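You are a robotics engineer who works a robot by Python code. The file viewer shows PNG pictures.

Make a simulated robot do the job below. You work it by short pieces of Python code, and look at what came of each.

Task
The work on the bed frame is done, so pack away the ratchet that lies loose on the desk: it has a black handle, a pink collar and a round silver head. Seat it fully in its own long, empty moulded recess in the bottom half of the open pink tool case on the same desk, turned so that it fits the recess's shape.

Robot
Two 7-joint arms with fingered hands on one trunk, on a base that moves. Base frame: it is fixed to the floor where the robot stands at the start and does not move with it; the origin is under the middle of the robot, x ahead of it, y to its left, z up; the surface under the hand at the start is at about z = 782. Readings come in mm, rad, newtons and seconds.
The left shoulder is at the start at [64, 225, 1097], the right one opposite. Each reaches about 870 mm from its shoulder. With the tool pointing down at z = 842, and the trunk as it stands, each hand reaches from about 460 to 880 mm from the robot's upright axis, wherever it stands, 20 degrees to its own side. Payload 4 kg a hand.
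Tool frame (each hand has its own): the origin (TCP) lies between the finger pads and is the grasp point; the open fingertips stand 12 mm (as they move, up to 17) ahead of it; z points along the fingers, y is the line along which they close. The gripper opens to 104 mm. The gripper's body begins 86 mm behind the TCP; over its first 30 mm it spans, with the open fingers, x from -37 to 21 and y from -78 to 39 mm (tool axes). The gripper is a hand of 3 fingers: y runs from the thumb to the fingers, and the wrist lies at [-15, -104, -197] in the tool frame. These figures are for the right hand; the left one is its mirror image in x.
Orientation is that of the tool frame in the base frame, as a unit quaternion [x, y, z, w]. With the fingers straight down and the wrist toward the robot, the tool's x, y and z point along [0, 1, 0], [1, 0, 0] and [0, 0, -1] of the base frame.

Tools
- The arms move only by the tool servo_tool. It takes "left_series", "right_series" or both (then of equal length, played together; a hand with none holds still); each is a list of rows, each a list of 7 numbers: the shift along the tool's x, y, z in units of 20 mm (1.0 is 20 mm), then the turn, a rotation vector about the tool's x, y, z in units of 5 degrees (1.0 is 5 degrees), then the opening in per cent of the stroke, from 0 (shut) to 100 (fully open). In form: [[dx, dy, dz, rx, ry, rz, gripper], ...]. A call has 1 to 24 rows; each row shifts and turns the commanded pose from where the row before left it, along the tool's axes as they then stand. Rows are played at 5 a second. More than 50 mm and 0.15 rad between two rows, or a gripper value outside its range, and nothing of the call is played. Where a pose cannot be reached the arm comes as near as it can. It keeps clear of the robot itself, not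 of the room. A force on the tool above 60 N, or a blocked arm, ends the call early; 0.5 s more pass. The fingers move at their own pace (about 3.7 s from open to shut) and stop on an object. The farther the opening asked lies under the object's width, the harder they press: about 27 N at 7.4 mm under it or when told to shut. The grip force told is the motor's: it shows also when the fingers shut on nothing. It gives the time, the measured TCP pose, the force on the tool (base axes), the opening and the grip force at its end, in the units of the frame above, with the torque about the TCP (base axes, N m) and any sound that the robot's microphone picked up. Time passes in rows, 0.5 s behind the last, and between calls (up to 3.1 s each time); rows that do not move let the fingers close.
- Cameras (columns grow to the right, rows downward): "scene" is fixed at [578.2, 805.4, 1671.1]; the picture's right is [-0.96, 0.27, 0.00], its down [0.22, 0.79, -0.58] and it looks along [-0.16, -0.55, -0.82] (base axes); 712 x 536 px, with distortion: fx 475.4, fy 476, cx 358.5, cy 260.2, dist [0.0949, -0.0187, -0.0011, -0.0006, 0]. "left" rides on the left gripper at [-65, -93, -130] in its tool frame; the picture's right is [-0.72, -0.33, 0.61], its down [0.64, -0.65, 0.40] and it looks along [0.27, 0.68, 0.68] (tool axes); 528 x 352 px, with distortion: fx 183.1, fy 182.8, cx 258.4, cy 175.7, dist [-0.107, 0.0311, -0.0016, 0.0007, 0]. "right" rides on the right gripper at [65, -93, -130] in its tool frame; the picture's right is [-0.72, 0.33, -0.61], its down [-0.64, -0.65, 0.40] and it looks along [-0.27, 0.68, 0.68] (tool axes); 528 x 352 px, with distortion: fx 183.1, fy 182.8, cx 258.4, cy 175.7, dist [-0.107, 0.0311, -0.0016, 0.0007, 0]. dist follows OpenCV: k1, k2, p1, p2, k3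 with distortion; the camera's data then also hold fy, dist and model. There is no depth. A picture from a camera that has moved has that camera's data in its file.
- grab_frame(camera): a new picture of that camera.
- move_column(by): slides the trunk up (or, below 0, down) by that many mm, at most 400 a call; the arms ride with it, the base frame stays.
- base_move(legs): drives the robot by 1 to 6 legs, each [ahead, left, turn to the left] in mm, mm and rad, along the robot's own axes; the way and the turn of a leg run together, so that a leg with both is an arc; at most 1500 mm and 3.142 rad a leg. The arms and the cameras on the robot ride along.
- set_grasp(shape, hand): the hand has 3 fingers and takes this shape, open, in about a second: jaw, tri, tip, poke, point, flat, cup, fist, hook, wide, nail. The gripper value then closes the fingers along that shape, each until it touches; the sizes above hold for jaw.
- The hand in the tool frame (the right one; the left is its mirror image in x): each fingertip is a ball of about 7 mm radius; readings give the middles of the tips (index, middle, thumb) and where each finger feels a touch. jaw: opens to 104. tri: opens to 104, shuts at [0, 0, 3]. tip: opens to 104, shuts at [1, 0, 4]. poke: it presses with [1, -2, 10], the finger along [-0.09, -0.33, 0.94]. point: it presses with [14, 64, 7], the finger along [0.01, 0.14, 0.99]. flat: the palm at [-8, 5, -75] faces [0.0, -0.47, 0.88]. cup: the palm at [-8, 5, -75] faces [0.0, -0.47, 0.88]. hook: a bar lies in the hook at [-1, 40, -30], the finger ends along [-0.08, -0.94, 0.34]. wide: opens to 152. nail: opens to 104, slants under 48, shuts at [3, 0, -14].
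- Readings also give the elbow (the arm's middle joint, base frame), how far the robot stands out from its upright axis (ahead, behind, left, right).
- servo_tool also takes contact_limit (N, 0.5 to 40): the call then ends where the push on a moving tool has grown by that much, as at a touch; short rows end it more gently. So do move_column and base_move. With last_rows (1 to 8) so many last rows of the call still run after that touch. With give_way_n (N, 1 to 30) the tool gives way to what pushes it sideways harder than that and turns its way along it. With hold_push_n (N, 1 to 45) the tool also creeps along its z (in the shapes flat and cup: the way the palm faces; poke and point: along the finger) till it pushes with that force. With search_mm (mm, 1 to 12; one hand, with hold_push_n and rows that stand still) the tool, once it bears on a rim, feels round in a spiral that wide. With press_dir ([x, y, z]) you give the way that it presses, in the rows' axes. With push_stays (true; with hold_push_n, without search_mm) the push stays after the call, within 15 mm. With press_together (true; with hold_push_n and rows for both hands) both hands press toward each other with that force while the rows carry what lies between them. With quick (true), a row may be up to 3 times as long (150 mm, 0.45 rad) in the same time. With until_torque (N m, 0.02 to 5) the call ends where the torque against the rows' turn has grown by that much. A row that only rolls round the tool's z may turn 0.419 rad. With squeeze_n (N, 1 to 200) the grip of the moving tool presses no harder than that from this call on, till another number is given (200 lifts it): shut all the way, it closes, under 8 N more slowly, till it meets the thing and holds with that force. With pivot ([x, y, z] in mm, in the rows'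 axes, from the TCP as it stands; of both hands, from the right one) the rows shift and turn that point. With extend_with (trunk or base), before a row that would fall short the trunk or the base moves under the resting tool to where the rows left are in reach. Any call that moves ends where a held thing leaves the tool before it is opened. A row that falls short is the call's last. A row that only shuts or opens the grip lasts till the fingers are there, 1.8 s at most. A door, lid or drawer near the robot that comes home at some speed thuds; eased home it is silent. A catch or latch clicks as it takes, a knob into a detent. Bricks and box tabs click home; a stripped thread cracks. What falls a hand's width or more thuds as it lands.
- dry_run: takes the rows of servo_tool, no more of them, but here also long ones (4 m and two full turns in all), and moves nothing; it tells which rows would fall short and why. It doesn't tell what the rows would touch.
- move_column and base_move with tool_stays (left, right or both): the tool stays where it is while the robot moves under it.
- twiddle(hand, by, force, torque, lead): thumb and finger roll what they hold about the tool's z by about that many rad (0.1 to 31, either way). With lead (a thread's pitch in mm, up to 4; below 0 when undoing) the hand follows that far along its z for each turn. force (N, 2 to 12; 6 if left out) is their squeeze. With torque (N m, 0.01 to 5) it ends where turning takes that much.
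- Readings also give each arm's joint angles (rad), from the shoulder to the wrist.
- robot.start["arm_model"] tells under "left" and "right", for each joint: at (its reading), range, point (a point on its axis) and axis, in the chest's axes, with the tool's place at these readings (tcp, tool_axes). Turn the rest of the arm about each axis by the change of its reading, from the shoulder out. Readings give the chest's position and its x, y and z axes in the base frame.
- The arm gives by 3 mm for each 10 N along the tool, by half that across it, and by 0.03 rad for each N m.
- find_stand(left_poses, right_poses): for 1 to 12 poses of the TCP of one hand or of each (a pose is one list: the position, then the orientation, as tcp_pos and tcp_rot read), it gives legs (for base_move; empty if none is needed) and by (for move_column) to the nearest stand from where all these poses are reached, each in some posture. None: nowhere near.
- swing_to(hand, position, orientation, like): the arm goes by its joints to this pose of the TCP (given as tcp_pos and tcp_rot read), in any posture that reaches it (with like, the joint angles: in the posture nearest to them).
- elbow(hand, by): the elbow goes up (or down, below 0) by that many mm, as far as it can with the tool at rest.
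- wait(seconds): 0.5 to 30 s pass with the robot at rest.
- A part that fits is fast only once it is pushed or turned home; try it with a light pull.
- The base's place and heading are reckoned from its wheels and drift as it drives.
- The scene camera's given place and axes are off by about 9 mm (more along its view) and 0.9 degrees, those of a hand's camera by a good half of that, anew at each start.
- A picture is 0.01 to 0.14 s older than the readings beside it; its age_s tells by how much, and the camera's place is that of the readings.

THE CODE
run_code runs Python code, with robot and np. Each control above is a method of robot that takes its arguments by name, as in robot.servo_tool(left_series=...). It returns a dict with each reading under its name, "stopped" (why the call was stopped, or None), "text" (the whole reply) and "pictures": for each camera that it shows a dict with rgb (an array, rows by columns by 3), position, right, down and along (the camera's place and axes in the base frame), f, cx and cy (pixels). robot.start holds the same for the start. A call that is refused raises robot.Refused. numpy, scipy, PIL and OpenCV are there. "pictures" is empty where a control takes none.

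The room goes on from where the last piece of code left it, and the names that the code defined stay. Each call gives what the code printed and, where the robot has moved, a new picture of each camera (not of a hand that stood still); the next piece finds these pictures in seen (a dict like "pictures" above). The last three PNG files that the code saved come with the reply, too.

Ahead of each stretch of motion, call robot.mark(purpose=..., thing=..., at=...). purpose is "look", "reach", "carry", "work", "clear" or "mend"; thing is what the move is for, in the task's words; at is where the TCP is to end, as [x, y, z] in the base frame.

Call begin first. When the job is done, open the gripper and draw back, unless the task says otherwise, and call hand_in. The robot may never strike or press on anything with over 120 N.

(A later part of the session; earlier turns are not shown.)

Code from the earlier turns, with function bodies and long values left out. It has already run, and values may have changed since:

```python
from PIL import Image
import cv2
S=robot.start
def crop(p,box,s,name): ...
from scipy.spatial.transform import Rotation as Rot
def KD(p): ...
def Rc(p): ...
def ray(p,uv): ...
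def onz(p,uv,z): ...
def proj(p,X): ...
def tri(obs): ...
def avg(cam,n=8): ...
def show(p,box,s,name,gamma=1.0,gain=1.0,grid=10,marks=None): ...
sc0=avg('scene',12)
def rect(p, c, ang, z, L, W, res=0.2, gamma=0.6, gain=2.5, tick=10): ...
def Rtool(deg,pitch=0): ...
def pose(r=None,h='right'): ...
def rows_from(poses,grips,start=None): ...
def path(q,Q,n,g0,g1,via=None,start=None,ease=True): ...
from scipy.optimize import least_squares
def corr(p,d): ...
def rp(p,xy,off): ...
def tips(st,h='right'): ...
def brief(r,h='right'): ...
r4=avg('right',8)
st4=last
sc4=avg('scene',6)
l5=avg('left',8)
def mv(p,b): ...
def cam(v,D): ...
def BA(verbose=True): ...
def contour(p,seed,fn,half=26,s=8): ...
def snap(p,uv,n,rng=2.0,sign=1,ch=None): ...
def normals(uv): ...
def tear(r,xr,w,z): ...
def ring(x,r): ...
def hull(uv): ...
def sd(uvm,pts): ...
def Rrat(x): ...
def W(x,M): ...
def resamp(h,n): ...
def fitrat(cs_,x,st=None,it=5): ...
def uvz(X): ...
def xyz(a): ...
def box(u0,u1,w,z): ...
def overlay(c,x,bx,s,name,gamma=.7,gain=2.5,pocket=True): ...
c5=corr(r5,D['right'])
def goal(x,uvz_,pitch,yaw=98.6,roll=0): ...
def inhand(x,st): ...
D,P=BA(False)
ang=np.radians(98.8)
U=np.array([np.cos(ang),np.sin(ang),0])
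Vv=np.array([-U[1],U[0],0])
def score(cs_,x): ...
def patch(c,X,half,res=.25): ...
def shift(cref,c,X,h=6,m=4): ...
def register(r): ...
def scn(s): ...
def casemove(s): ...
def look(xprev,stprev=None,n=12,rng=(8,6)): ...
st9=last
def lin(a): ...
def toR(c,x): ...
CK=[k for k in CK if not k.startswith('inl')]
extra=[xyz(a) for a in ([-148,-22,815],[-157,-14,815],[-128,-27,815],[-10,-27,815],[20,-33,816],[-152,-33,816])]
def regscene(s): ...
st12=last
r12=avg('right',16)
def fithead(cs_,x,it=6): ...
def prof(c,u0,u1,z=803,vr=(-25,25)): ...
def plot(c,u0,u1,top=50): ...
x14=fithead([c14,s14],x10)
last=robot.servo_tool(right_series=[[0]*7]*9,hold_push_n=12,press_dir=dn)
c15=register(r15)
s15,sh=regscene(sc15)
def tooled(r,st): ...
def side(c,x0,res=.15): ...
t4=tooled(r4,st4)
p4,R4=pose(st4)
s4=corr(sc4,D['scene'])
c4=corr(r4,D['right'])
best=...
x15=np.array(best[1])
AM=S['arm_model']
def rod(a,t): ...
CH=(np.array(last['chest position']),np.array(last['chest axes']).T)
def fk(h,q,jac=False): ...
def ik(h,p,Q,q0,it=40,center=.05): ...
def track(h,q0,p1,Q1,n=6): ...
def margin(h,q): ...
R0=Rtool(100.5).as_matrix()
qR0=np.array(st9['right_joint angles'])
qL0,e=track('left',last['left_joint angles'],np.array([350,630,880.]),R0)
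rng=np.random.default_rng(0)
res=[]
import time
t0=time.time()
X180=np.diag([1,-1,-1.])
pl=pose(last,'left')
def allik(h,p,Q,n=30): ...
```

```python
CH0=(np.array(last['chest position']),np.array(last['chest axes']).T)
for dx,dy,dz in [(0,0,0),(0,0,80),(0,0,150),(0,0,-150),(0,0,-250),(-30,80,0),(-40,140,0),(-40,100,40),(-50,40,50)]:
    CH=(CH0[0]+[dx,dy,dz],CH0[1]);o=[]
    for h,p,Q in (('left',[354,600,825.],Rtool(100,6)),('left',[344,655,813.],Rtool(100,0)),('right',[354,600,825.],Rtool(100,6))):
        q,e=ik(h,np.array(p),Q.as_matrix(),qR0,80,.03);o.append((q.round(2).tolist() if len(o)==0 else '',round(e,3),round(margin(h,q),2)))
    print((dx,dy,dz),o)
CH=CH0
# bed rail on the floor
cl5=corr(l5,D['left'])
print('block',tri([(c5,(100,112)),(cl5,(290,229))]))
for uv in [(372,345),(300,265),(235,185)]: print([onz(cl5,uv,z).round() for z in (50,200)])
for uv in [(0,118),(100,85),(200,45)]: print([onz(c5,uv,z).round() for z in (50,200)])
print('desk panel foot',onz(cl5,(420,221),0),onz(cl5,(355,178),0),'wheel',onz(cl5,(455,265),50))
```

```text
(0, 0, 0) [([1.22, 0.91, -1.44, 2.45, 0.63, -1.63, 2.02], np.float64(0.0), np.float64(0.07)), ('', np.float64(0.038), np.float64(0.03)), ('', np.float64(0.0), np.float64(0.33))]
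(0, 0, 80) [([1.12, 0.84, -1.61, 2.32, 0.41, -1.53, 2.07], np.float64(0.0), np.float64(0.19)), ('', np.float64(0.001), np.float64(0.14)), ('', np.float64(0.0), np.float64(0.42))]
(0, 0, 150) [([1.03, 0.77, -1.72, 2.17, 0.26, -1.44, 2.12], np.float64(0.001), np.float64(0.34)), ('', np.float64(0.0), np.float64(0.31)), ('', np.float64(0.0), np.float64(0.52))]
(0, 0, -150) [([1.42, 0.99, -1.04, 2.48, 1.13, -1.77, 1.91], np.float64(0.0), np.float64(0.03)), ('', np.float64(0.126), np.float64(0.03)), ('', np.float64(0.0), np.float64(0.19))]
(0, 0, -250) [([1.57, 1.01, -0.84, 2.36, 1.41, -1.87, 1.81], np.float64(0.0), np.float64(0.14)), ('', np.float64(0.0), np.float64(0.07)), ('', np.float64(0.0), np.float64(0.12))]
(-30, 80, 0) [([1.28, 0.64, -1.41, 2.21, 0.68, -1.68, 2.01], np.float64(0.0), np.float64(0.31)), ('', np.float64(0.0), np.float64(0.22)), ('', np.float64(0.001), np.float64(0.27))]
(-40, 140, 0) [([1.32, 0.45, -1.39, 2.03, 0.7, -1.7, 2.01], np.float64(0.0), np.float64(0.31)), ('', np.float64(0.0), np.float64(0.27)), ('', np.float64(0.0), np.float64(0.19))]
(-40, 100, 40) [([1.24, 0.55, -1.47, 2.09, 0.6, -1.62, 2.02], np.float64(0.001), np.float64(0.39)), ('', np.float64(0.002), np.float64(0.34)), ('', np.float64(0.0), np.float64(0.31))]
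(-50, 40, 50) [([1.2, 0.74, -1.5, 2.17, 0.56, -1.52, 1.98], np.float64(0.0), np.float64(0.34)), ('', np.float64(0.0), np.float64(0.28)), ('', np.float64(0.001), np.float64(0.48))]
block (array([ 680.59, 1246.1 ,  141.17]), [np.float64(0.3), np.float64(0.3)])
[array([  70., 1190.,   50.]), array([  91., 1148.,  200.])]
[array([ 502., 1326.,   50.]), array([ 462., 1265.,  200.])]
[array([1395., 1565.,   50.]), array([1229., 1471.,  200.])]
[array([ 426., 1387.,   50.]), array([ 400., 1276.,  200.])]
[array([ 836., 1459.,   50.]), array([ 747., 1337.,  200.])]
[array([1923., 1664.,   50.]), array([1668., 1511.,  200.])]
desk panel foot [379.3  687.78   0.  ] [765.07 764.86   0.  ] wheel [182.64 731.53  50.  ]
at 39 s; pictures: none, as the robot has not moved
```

```python
CH=(CH0[0]+[0,0,150],CH0[1])
qP={h:ik(h,np.array([352,610,900.]),Rtool(100,4).as_matrix(),qR0,80,.03)[0] for h in AM}; print(qP)
qLn=np.array(last['left_joint angles'])
seeds=[np.array(s,float) for s in ([.6,.6,-.5,1.8,0,0,1.5],[.3,.8,0,1.8,1.3,-1.2,0],[.3,.8,0,1.8,-1.3,1.2,0],[.3,.8,0,1.8,-1.5,-1.2,1.5],[.3,.8,0,1.8,1.5,1.2,1.5],[.3,.8,0,1.8,0,1.2,-1])]
wq=np.array([1.5,1.5,1.2,1,.7,.7,.5])
def bestik(h,p,Q,cost):
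    b=None
    for s in [qP[h]]+seeds:
        q,e=ik(h,p,Q,s,25,.03)
        if e<5e-3:
            pts=fk(h,q)[2]
            if abs(pts[3,1]-530)<240 and pts[3,0]<200: continue
            c=cost(q)-10*min(margin(h,q),.35)
            if b is None or c<b[0]: b=(c,q)
    return b
res=[];t0=time.time();n=0
for Qr in Rot.random(6000,random_state=2):
    if time.time()-t0>50: break
    A=Qr.as_matrix();B=A@X180;dR=A@[0,.6,.8]
    if dR[1]<.55 or abs(dR[0])>.5: continue
    n+=1
    c=np.array([rng.uniform(330,440),rng.uniform(540,640),rng.uniform(1020,1120)])
    if c[2]-abs(dR[2])*260<900: continue
    a=bestik('right',c+28*A[:,0],A,lambda q:np.abs(q-qP['right'])@wq)
    if a is None: continue
    b=bestik('left',c-28*A[:,0],B,lambda q:np.abs(q-qP['left'])@wq+.5*np.abs(q-qLn)@wq)
    if b is None: continue
    res.append((a[0]+b[0],c,A,a[1],b[1]))
res.sort(key=lambda t:t[0]);print(n,len(res))
for m,c,A,q1,q2 in res[:14]: print(round(m,2),c.round(),'head',A[:,0],'d',A@[0,.6,.8],q1,q2)
```

```text
{'left': array([ 1.13,  0.86, -1.61,  2.34,  0.44, -1.56,  2.05]), 'right': array([ 1.3 ,  0.38, -1.6 ,  2.01,  0.58, -1.57,  1.81])}
868 692
2.77 [ 339.  581. 1112.] head [-0.88  0.4  -0.27] d [0.14 0.75 0.65] [ 1.33  0.75 -2.1   2.05 -1.85 -1.48  2.45] [ 0.79  1.1  -0.68  2.07  2.   -1.15  1.94]
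3.05 [ 395.  640. 1114.] head [-0.77  0.58 -0.26] d [0.4  0.76 0.52] [ 1.47  0.59 -2.06  2.05 -1.34 -1.46  2.22] [ 1.11  1.11 -1.12  1.58  2.52 -1.36  1.29]
3.1 [ 431.  582. 1065.] head [-0.75  0.6  -0.27] d [0.38 0.73 0.58] [ 1.32  0.65 -2.1   1.85 -1.57 -1.52  2.38] [ 1.13  0.88 -1.12  1.4   2.35 -1.33  1.31]
3.18 [ 338.  624. 1119.] head [-0.94  0.32 -0.12] d [0.19 0.8  0.58] [ 1.26  0.76 -1.92  2.11 -1.74 -1.24  2.57] [ 0.66  1.19 -0.59  2.02  2.18 -1.2   1.92]
3.34 [ 393.  628. 1044.] head [-0.87  0.49 -0.02] d [0.44 0.79 0.43] [ 1.19  0.67 -1.93  1.98 -1.49 -1.23  2.49] [ 0.97  1.01 -1.13  1.48  2.51 -1.35  1.42]
3.63 [ 374.  588. 1090.] head [-0.84  0.42 -0.33] d [0.24 0.84 0.48] [ 1.36  0.81 -2.08  2.07 -1.7  -1.29  2.41] [ 0.97  1.13 -1.04  1.81  2.43 -1.03  1.41]
3.93 [ 362.  600. 1046.] head [0.68 0.68 0.27] d [-0.5   0.7  -0.51] [ 1.17  0.68 -1.24  1.51  2.37 -1.15  1.37] [ 1.16  0.98 -2.19  2.13 -1.77 -1.53  2.25]
3.93 [ 418.  598. 1075.] head [-0.93  0.01  0.36] d [0.04 0.99 0.1 ] [ 1.15  0.98 -1.49  1.89  0.65  0.55  1.  ] [ 0.42  0.87 -0.56  1.73  2.39 -1.03  2.05]
3.93 [ 406.  623. 1114.] head [-0.57  0.18 -0.8 ] d [-0.34  0.83  0.43] [ 1.51  0.62 -2.09  1.56 -2.18 -1.45  2.55] [ 0.32  0.57  0.01  2.13  1.42 -1.35  1.56]
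3.93 [ 402.  578. 1111.] head [-0.83  0.56 -0.05] d [0.49 0.76 0.42] [ 1.28  0.9  -1.89  2.22 -1.4  -1.19  2.41] [ 1.09  0.91 -1.07  1.47  2.51 -1.4   1.54]
4.18 [ 405.  617. 1107.] head [-0.98 -0.13  0.14] d [-0.02  0.79  0.62] [ 0.74  0.68 -1.16  1.68  0.48  0.96  0.79] [ 0.48  0.84 -0.24  1.99  1.72 -1.42  2.58]
4.23 [ 390.  598. 1030.] head [-0.57  0.03 -0.82] d [-0.39  0.87  0.3 ] [ 1.42  0.6  -2.16  1.47 -2.33 -1.43  2.58] [ 1.04  1.37 -1.54  2.14  0.79  0.2   2.54]
4.3 [ 425.  605. 1118.] head [-0.99  0.06  0.12] d [0.09 0.96 0.26] [ 0.95  0.94 -1.23  1.93  0.61  0.52  0.73] [ 0.59  0.96 -0.57  1.74  2.32 -1.1   1.99]
4.4 [ 403.  597. 1073.] head [-0.87 -0.14  0.48] d [-0.2   0.98 -0.08] [ 1.43  0.93 -1.71  1.76  0.41  0.74  1.45] [ 0.14  0.76 -0.43  1.91  2.35 -0.79  2.12]
at 39 s; pictures: none, as the robot has not moved
```

```python
CH=CH0
Qn=Rot.from_rotvec(np.radians(-6)*U)*Rtool(100,-2)
p,R=pose(); q=xyz([-29.5,2,855])
robot.mark(purpose="mend",thing="ratchet (lies the wrong face up in its recess)",at=[float(a) for a in xyz([-29.5,2,814])])
last=robot.servo_tool(right_series=path(q,Qn,7,0,0,via=p+[0,0,30])); print(last['stopped'])
last=robot.set_grasp(shape='jaw',hand='right'); brief(last)
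st16=last; r16=avg('right',24); sc16=avg('scene',12)
s16,sh=regscene(sc16); c16=register(r16)
best=max(((score([c16],y),tuple(y)) for y in (np.r_[xyz([u,v,809]),98.8,-2,ro] for u in (-1,0,1) for v in np.arange(-4,3.1,.5) for ro in range(-3,36,3))))
print(best[0],uvz(best[1][:3]),best[1][3:]); x16=np.array(best[1])
overlay(c16,x16,(150,140,300,280),8,'r.png',gain=4,gamma=.8); overlay(s16,x16,(410,385,505,495),9,'s.png',gain=3.5,gamma=.8)
```

```text
None
stopped: None
clock: 42.1
right_tcp_pos: [339.5, 655.2, 849.8]
right_tcp_rot: [0.641, 0.766, 0.045, 0.022]
right_contact_force: [-0.1, -0.3, -0.4]
right_torque: [0.03, 0.03, 0.01]
right_finger_gap: 98.0
right_gripper_force: 0.1
right_shape: jaw
right_fingertips: [[6.0, 55.4, 4.6], [-11.3, 56.0, 4.0], [-0.5, -57.2, 1.1]]
right_joint angles: [1.379, 0.333, -1.407, 2.128, 0.625, -1.738, 1.843]
right_elbow: [343.8, 314.8, 1054.1]
robot x, y, heading: [-62.1, 529.8, 0.007]
stands out: [480.0, 318.0, 601.0, 307.0]
scene reg 10 case moved at head/tail [array([ 0.98,  3.63, -0.  ]), array([1.02, 0.64, 0.  ])]
reg 13 [-1.57 -2.2   3.36 -0.69  0.89  0.97] 0.5
0.7474380547493176 [ -0.  -3. 809.] (np.float64(98.8), np.float64(-2.0), np.float64(24.0))
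at 42 s; pictures: scene, right, r.png, s.png
```

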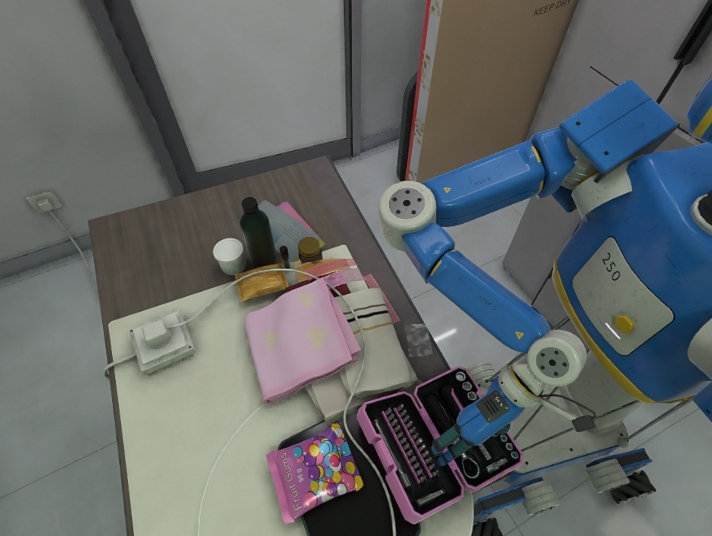

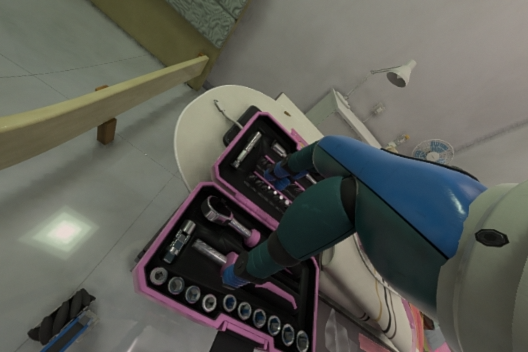

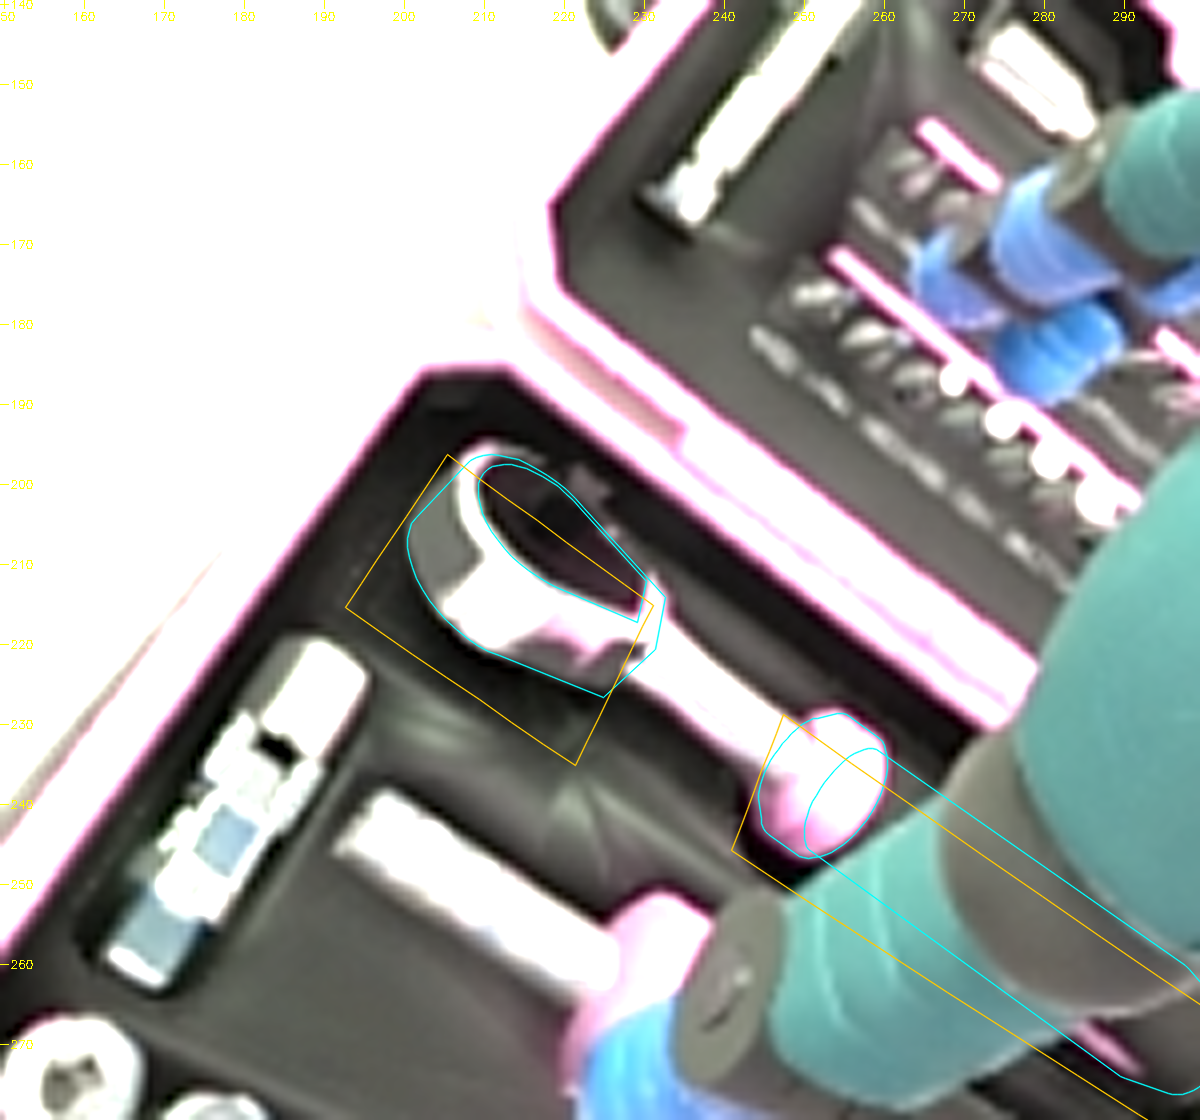

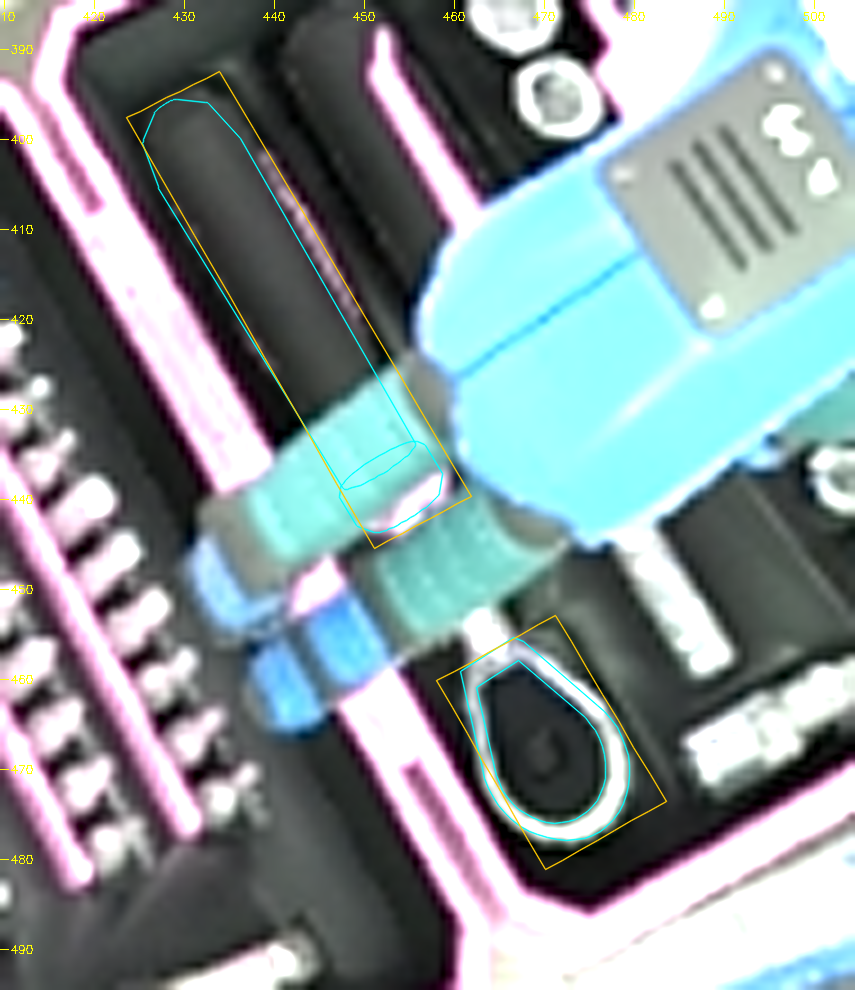

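```python
Bc=np.zeros(3)
def regscene(s):
    global Bc
    cref=scn(sc0)
    for it in range(2):
        c=mv(scn(s),Bc);Xs=[];ds=[]
        for X in [P[k] for k in CK]+extra:
            d,q=shift(cref,c,X,7,6)
            if q>.96: Xs.append(X);ds.append(proj(c,X+d[0]*U+d[1]*Vv)[0])
        Bc=least_squares(lambda b:(proj(mv(scn(s),b),Xs)-ds).ravel()/.15,Bc,loss='soft_l1').x
    print('scene reg',len(Xs),'case origin',uvz(c2w(xyz([0,0,0])))[:2],'yaw',round(98.8-Bc[2],2)); return mv(scn(s),Bc)
C0=np.array([-62,530,0.])
def w2c(X): return C0+Rot.from_rotvec([0,0,np.radians(Bc[2])]).apply(np.array(X)-C0)+[Bc[0],Bc[1],0]
def c2w(X): return C0+Rot.from_rotvec([0,0,-np.radians(Bc[2])]).apply(np.array(X)-C0-[Bc[0],Bc[1],0])
def register(r,h='right',thr=.75):
    c0=mv(corr(r,D[h]),Bc);cref=cam('r6',D);c=c0
    for it in range(2):
        Xs=[];uv=[];w=[]
        for k in CK:
            d,q=shift(cref,c,P[k],8 if k[0]=='s' else 4.5,5)
            if q>thr and np.abs(d).max()<4.9: Xs.append(P[k]);uv.append(proj(c,P[k]+d[0]*U+d[1]*Vv)[0]);w.append(2 if k in('rim0','rim1') else 1)
        o=least_squares(lambda d:np.r_[((proj(corr(c0,d),Xs)-uv)*np.array(w)[:,None]).ravel()/.4,d/[2,2,2,.5,.5,.5]],np.zeros(6),loss='soft_l1');c=corr(c0,o.x)
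    c['fix']=lambda X:c['position']+(w2c(X)-c0['position'])@Rc(c0)@Rc(c).T
    print('reg',len(Xs),o.x,round(np.sqrt(np.mean(o.fun**2))*.4,2)); return c
s16=regscene(sc16); c16=register(r16)
x16=fitrat([c16,s16],x16); print(uvz(W(x16,[[0,0,0],[-31,0,0],[-55,0,0],[-125,0,0]])))
p,R=pose(); print('tcp',uvz(w2c(p)),uvz(c16['fix'](p)))
Image.fromarray(np.vstack([rect(c,xyz([-60,0,0])[:2],ang,807,180,60,res=.125,gamma=.8,gain=g) for c,g in ((c16,3),(s16,2.5))])).save('rect.png')
```

```text
scene reg 10 case origin [0.88 3.82] yaw 100.18
reg 13 [-1.08  0.62  0.62 -0.15  0.03  0.17] 0.39
fit [341.73 686.06 809.92  98.4   -3.12  24.88] rms 0.21 [47, 39, 50, 20] [0.1  0.23 0.15 0.22]
[[   0.64   -2.78  809.92]
 [ -30.31   -2.57  808.23]
 [ -54.28   -2.4   806.93]
 [-124.17   -1.92  803.12]]
tcp [-30.38   1.05 849.8 ] [-30.35   1.62 848.29]
at 42 s; pictures: rect.png
```

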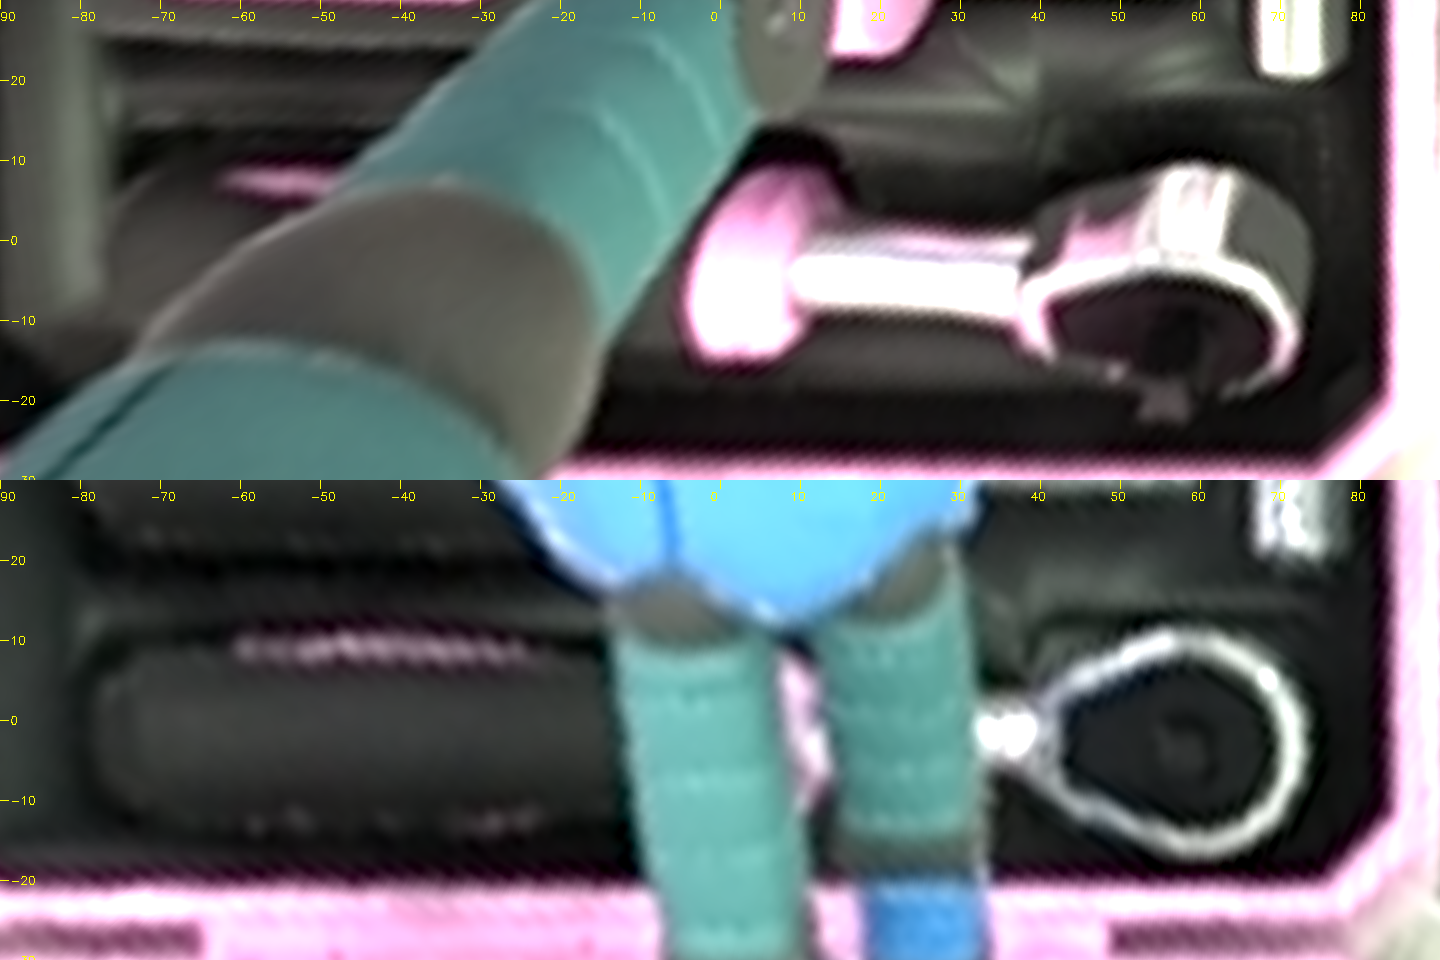

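```python
Uw=c2w(xyz([1,0,0]))-c2w(xyz([0,0,0])); Vw=np.array([-Uw[1],Uw[0],0])
Qn=Rot.from_rotvec(np.radians(-3)*Uw)*Rtool(100,-2)
q=c2w(xyz([-31,-0.8,830]))
last=robot.servo_tool(right_series=path(q,Qn,15,12.5,12.5,ease=False)+[[0,0,0,0,0,0,12.5]]); brief(last)
st17=last; r17=avg('right',16); sc17=avg('scene',10)
s17=regscene(sc17); c17=register(r17)
print(uvz(w2c(tips(last))),uvz(c17['fix'](tips(last))))
show(c17,(190,150,310,260),9,'r.png',gain=2.5,gamma=.8,marks=proj(c17,c17['fix'](tips(last)))); show(s17,(430,420,505,495),12,'s.png',gain=2,gamma=.8,marks=proj(s17,c17['fix'](tips(last))))
```

```text
stopped: None
clock: 45.5
right_tcp_pos: [342.2, 652.8, 829.8]
right_tcp_rot: [0.642, 0.766, 0.033, 0.001]
right_contact_force: [0.1, 0.5, 0.1]
right_torque: [-0.03, 0.0, 0.01]
right_finger_gap: 12.6
right_gripper_force: 0.0
right_shape: jaw
right_fingertips: [[5.8, 13.0, 2.8], [-12.1, 13.9, 3.9], [-0.2, -14.9, 3.0]]
right_joint angles: [1.337, 0.346, -1.417, 2.1, 0.621, -1.684, 1.826]
right_elbow: [338.2, 309.2, 1041.8]
right joints allow a turn about the tool's z of: [1.222, -1.396]
robot x, y, heading: [-62.1, 529.8, 0.007]
stands out: [478.0, 318.0, 601.0, 306.0]
scene reg 10 case origin [0.92 3.76] yaw 100.16
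reg 9 [ 0.18 -0.1   1.78 -0.2   0.05  0.32] 0.2
[[-27.38 -14.27 827.92]
 [-45.22 -15.22 826.13]
 [-33.29  13.58 826.03]] [[-28.23 -15.18 826.65]
 [-46.07 -16.02 824.82]
 [-33.97  12.71 824.76]]
at 46 s; pictures: scene, right, r.png, s.png
```

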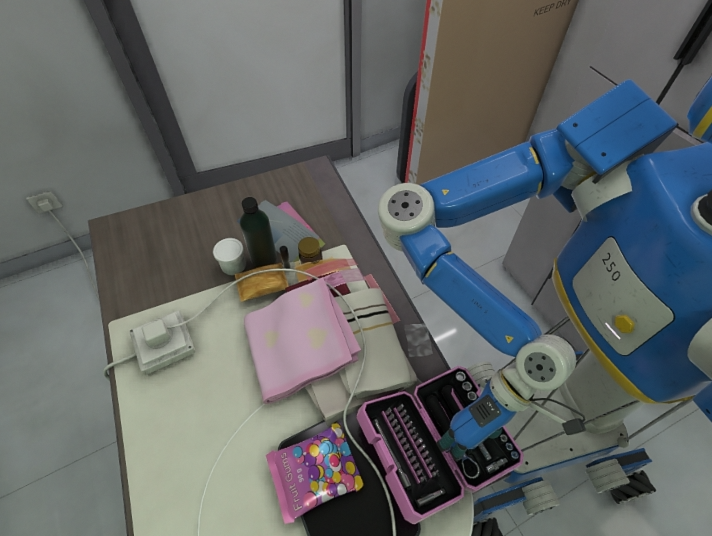

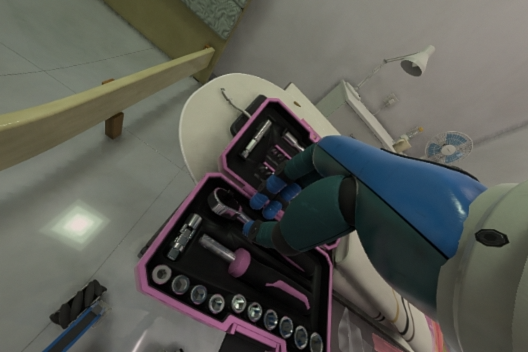

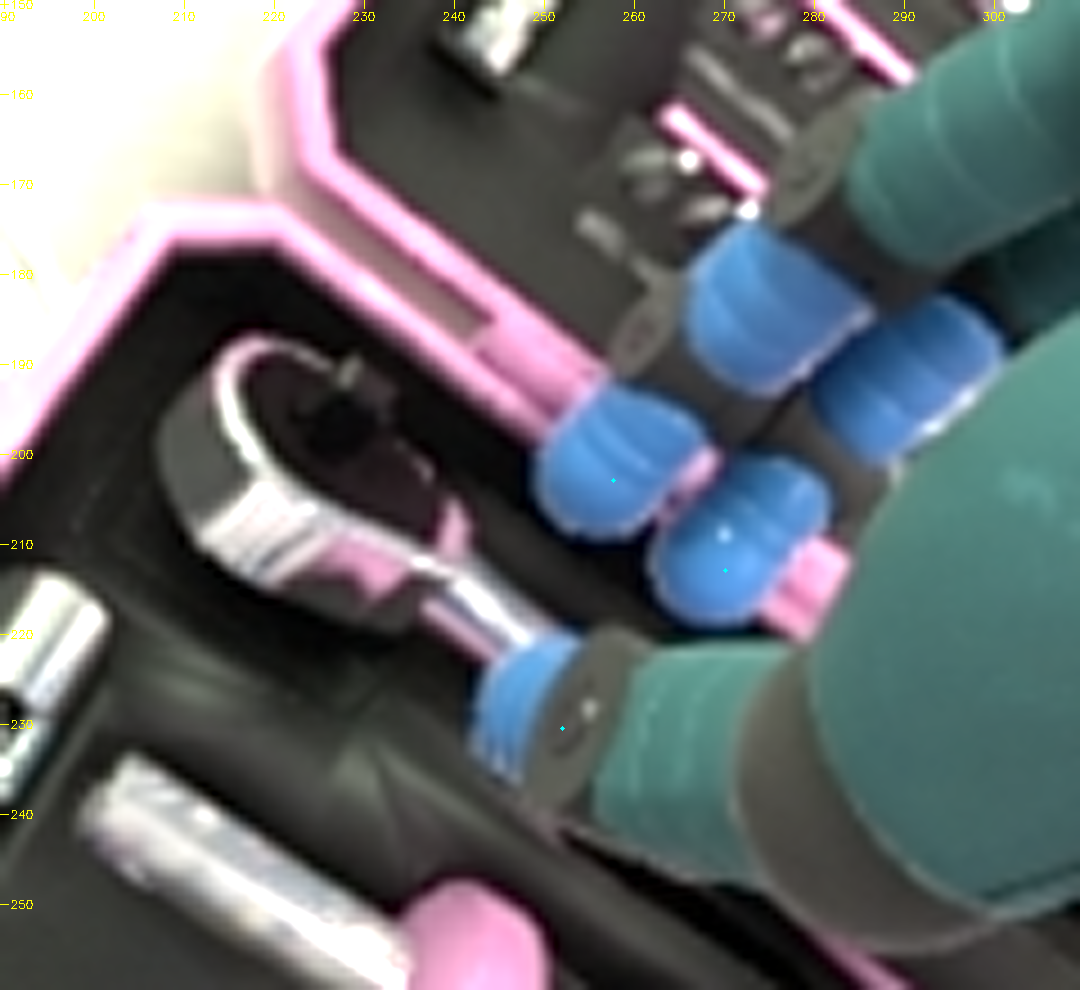

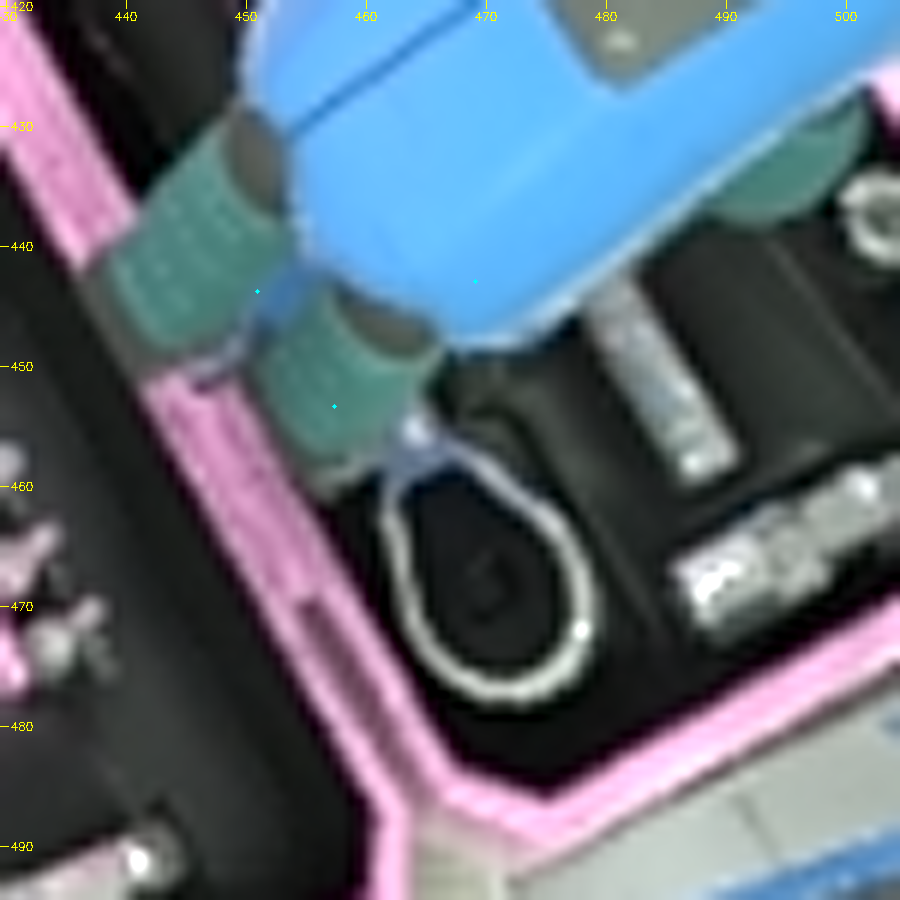

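```python
p,R=pose(); d=3.5*Uw+1.0*Vw
Q=Rot.from_rotvec(np.radians(1.5)*Vw)*R
last=robot.servo_tool(right_series=path(p+d+[0,0,-18],Q,10,12.5,12.5,via=p+d*1.1+[0,0,-2],ease=False),contact_limit=5); brief(last)
st18=last; r18=avg('right',16); sc18=avg('scene',10)
s18=regscene(sc18); c18=register(r18)
print(uvz(w2c(tips(last))),uvz(c18['fix'](tips(last))))
overlay(c18,x16,(190,150,310,260),9,'r.png',gain=2.5,gamma=.8); overlay(s18,x16,(430,420,505,495),12,'s.png',gain=2,gamma=.8)
```

```text
stopped: stopped in row 10 (right hand): the force on the tool changed by as much as was asked; the commanded pose now lies on the row's line, as far along as the tool got
clock: 48.3
right_tcp_pos: [339.9, 656.5, 816.8]
right_tcp_rot: [0.642, 0.766, 0.024, 0.015]
right_contact_force: [-1.1, -0.1, 0.9]
right_torque: [0.01, -0.03, -0.02]
right_finger_gap: 12.1
right_gripper_force: 0.1
right_shape: jaw
right_fingertips: [[6.3, 14.0, 4.1], [-10.9, 12.4, 4.5], [-0.2, -14.9, 3.0]]
right_touch: [-, [-10.9, 25.0, 3.0], -]
right_joint angles: [1.33, 0.307, -1.449, 2.063, 0.6, -1.698, 1.822]
right_elbow: [340.6, 318.0, 1032.9]
right joints allow a turn about the tool's z of: [1.222, -1.396]
robot x, y, heading: [-62.1, 529.8, 0.007]
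stands out: [476.0, 318.0, 601.0, 306.0]
stopped in row 10 (right hand): the force on the tool changed by as much as was asked; the commanded pose now lies on the row's line, as far along as the tool got
scene reg 9 case origin [0.88 3.68] yaw 100.17
reg 12 [1.22 3.29 0.01 0.21 0.11 0.39] 0.25
[[-22.86 -13.65 813.54]
 [-40.05 -12.05 812.92]
 [-29.31  15.27 812.97]] [[-25.57 -12.45 813.16]
 [-42.76 -10.8  812.44]
 [-31.93  16.49 812.39]]
at 48 s; pictures: scene, right, r.png, s.png
```

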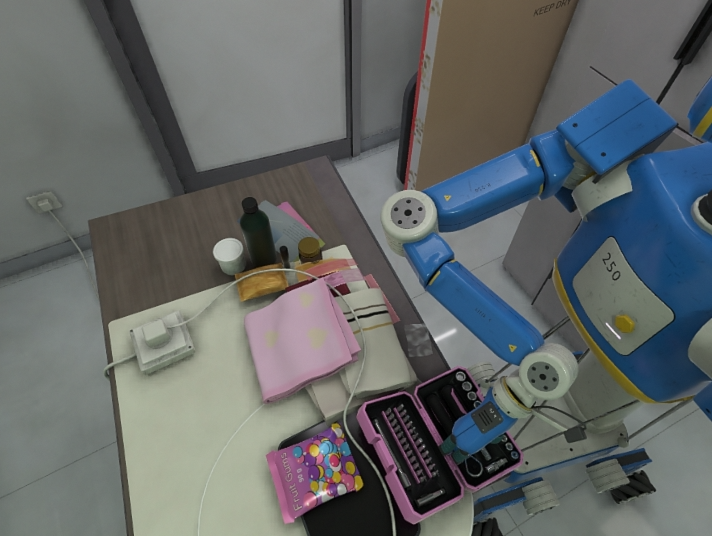

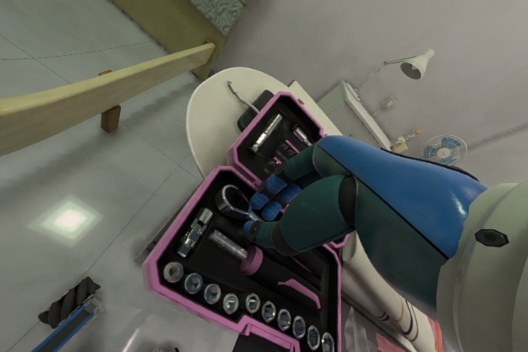

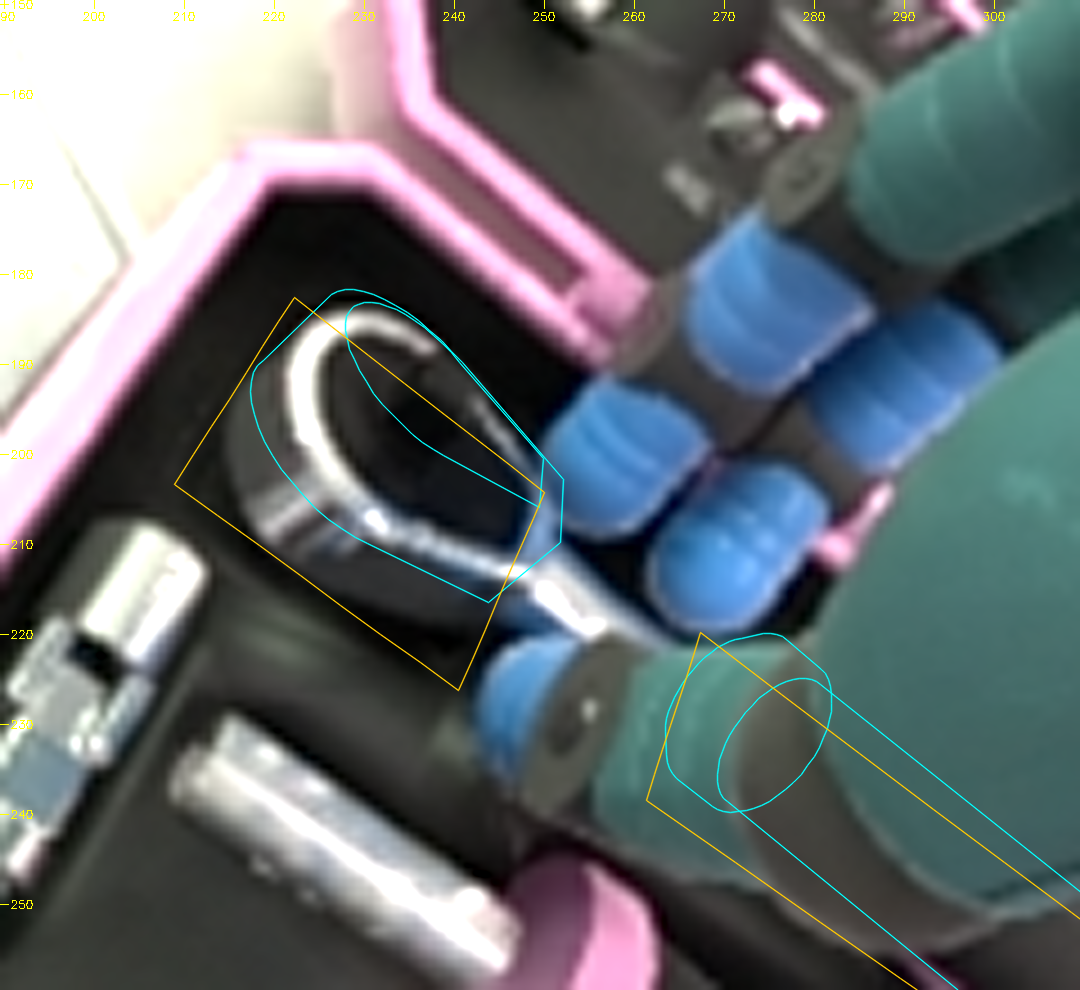

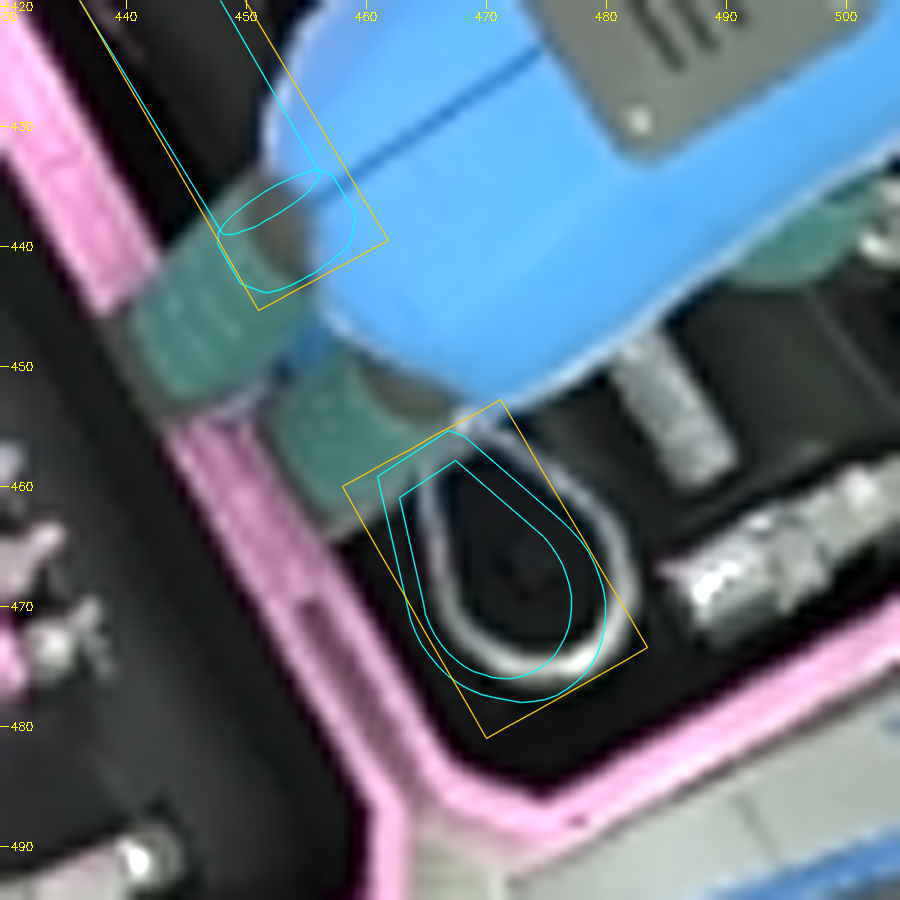

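```python
p,R=pose()
Q=Rot.from_rotvec(np.radians(-2)*Uw)*R
last=robot.servo_tool(right_series=path(p+[0,0,-4],Q,4,12.5,12.5,ease=False),contact_limit=9); brief(last)
st19=last; r19=avg('right',16); sc19=avg('scene',10)
s19=regscene(sc19); c19=register(r19)
print(uvz(w2c(tips(last))),uvz(c19['fix'](tips(last))))
x19=fithead([c19,s19],x14)
overlay(c19,x19,(190,150,310,260),9,'r.png',gain=2.5,gamma=.8); overlay(s19,x19,(430,420,505,495),12,'s.png',gain=2,gamma=.8)
```

```text
stopped: None
clock: 49.5
right_tcp_pos: [339.3, 656.2, 815.4]
right_tcp_rot: [0.642, 0.765, 0.04, 0.025]
right_contact_force: [-4.0, 0.5, 8.8]
right_torque: [-0.04, -0.11, -0.03]
right_finger_gap: 12.9
right_gripper_force: 0.1
right_shape: jaw
right_fingertips: [[6.3, 14.0, 4.1], [-10.5, 12.9, 3.6], [0.3, -13.5, 3.1]]
right_touch: [-, [-11.8, 25.8, 3.6], [4.4, -17.2, 12.7]]
right_joint angles: [1.328, 0.302, -1.471, 2.073, 0.555, -1.707, 1.843]
right_elbow: [340.5, 319.5, 1033.1]
right joints allow a turn about the tool's z of: [1.222, -1.396]
robot x, y, heading: [-62.1, 529.8, 0.007]
stands out: [475.0, 319.0, 601.0, 306.0]
scene reg 9 case origin [0.93 2.85] yaw 99.9
reg 10 [ 0.32  1.83  0.62  0.07 -0.06  0.47] 0.2
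[[-23.02 -12.41 812.71]
 [-39.83 -11.3  812.88]
 [-29.06  15.05 811.06]] [[-24.14 -11.88 811.5 ]
 [-40.94 -10.71 811.56]
 [-30.06  15.6  809.74]]
head [  0.86   2.15 809.92] [100.38  -4.44  11.64] [39, 37]
at 50 s; pictures: scene, r.png, s.png
```

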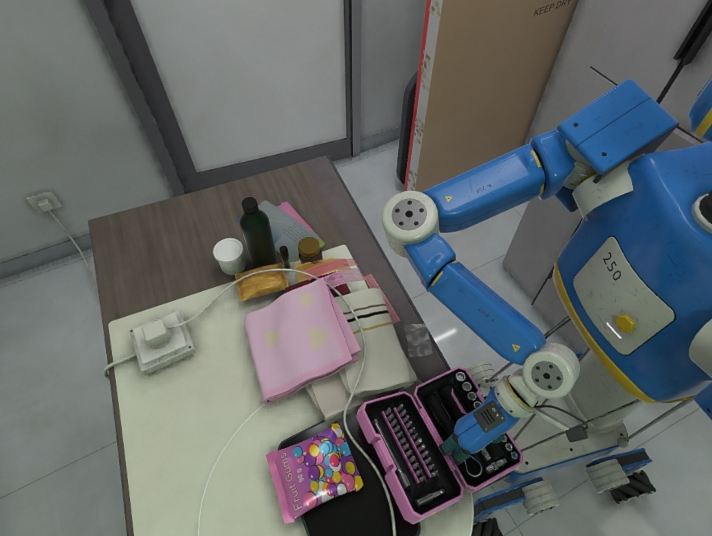

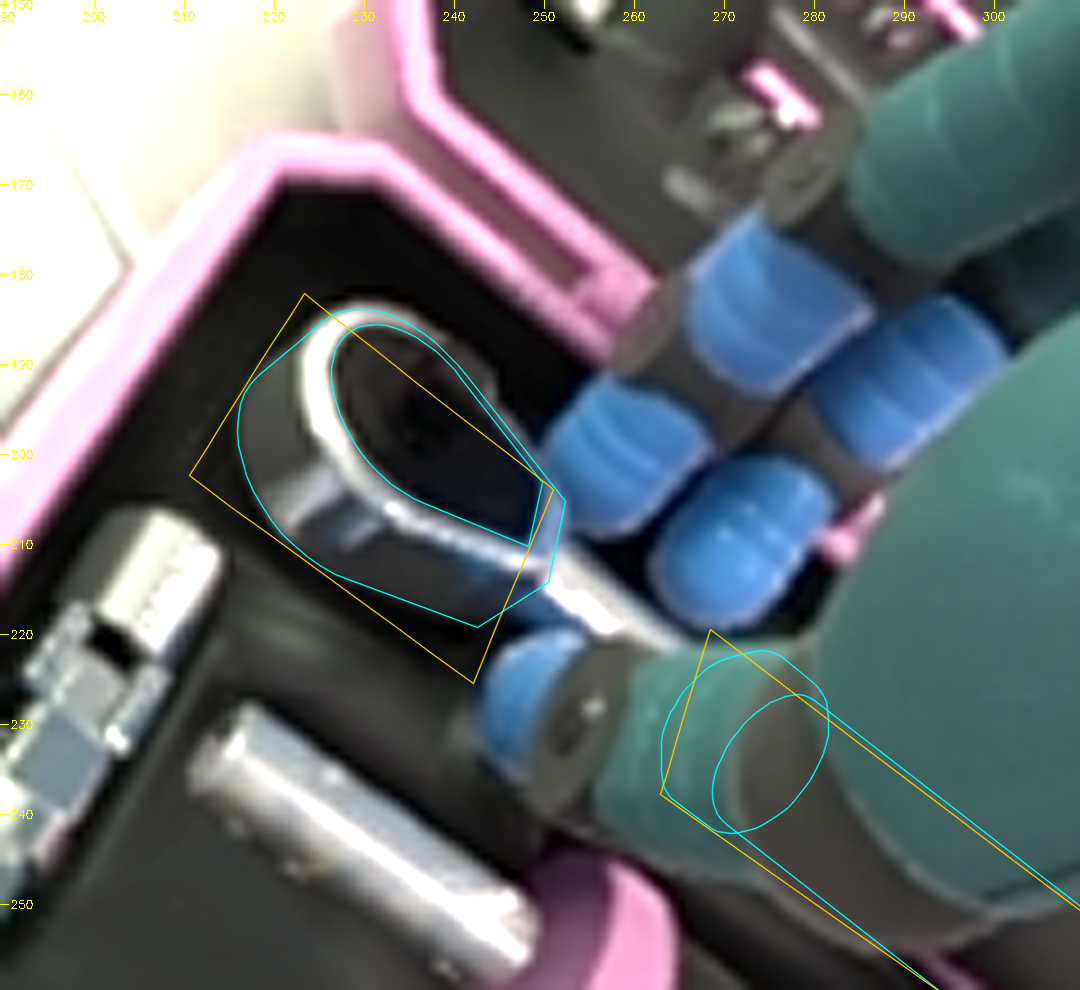

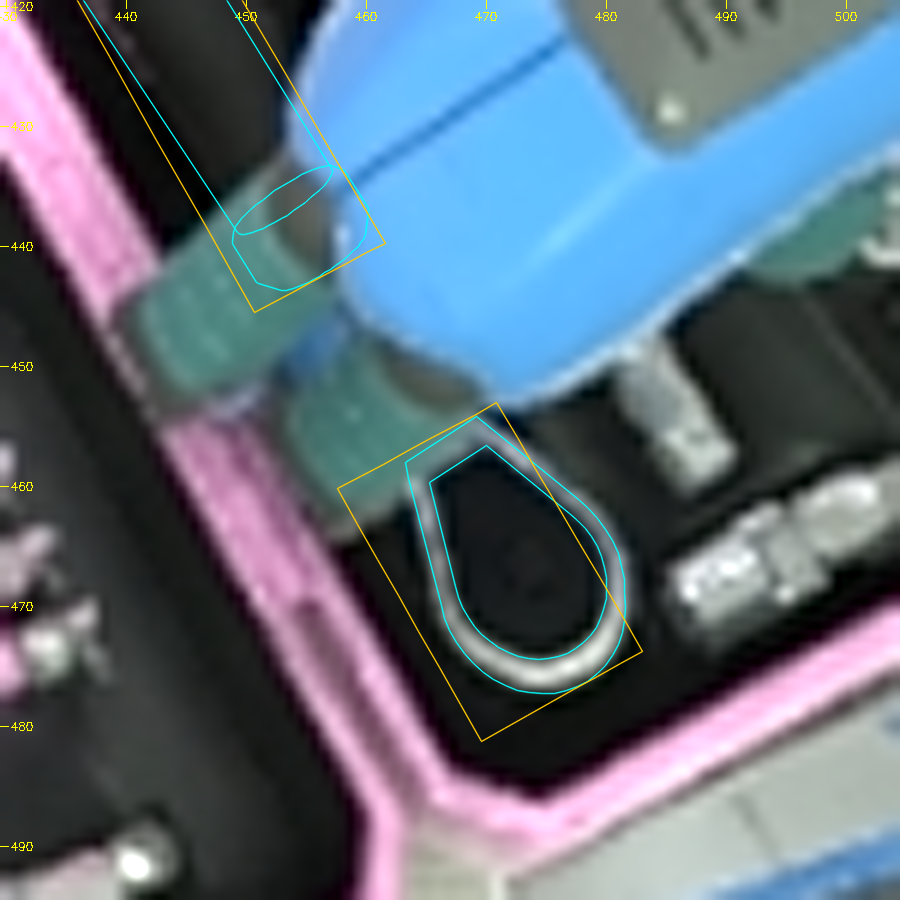

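```python
last=robot.servo_tool(right_series=[[0]*7]*3,squeeze_n=16); brief(last)
if last['right_gripper_force']>5 and last['right_finger_gap']>3:
    p,R=pose()
    last=robot.servo_tool(right_series=path(p+[0,0,14],R,5,0,0)); brief(last)
st20=last; r20=avg('right',16); sc20=avg('scene',10)
s20=regscene(sc20); c20=register(r20)
show(c20,(190,150,350,300),7,'r.png',gain=2.5,gamma=.8); show(s20,(410,385,505,495),9,'s.png',gain=2.5,gamma=.8)
```

```text
stopped: None
clock: 50.9
right_tcp_pos: [340.8, 655.7, 814.0]
right_tcp_rot: [0.643, 0.764, 0.037, 0.025]
right_contact_force: [0.2, -0.2, 8.2]
right_mean force: [-1.61, -0.53, 7.92]
right_torque: [0.0, 0.05, -0.01]
right_finger_gap: 3.9
right_gripper_force: 15.6
right_shape: jaw
right_fingertips: [[6.5, 7.7, 3.8], [-10.1, 7.6, 4.6], [0.5, -9.8, 1.7]]
right_touch: [[7.8, 4.5, 3.8], [-10.4, 2.8, 5.5], [1.2, -5.3, 4.9]]
right_joint angles: [1.326, 0.305, -1.47, 2.072, 0.559, -1.705, 1.841]
right_elbow: [338.4, 314.7, 1032.8]
right joints allow a turn about the tool's z of: [1.222, -1.396]
robot x, y, heading: [-62.0, 529.8, 0.007]
stands out: [476.0, 318.0, 601.0, 306.0]
stopped: stopped in row 5 (right hand): the held thing left the tool; the commanded pose is now the measured one
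clock: 52.2
right_tcp_pos: [339.5, 655.7, 825.9]
right_tcp_rot: [0.643, 0.765, 0.037, 0.024]
right_contact_force: [0.2, -0.1, -0.7]
right_torque: [0.03, 0.01, 0.01]
right_finger_gap: 0.0
right_gripper_force: 8.2
right_shape: jaw
right_fingertips: [[6.0, 4.8, 4.3], [-11.1, 3.9, 3.9], [-1.0, -4.7, 3.0]]
right_joint angles: [1.339, 0.309, -1.443, 2.087, 0.581, -1.724, 1.833]
right_elbow: [339.3, 321.9, 1036.7]
right joints allow a turn about the tool's z of: [1.222, -1.396]
robot x, y, heading: [-62.1, 529.8, 0.007]
stands out: [478.0, 318.0, 601.0, 306.0]
stopped in row 5 (right hand): the held thing left the tool; the commanded pose is now the measured one
scene reg 9 case origin [1.71 1.44] yaw 99.55
reg 11 [ 0.21  1.83 -0.33  0.13 -0.22  0.49] 0.24
at 52 s; pictures: scene, right, r.png, s.png
```

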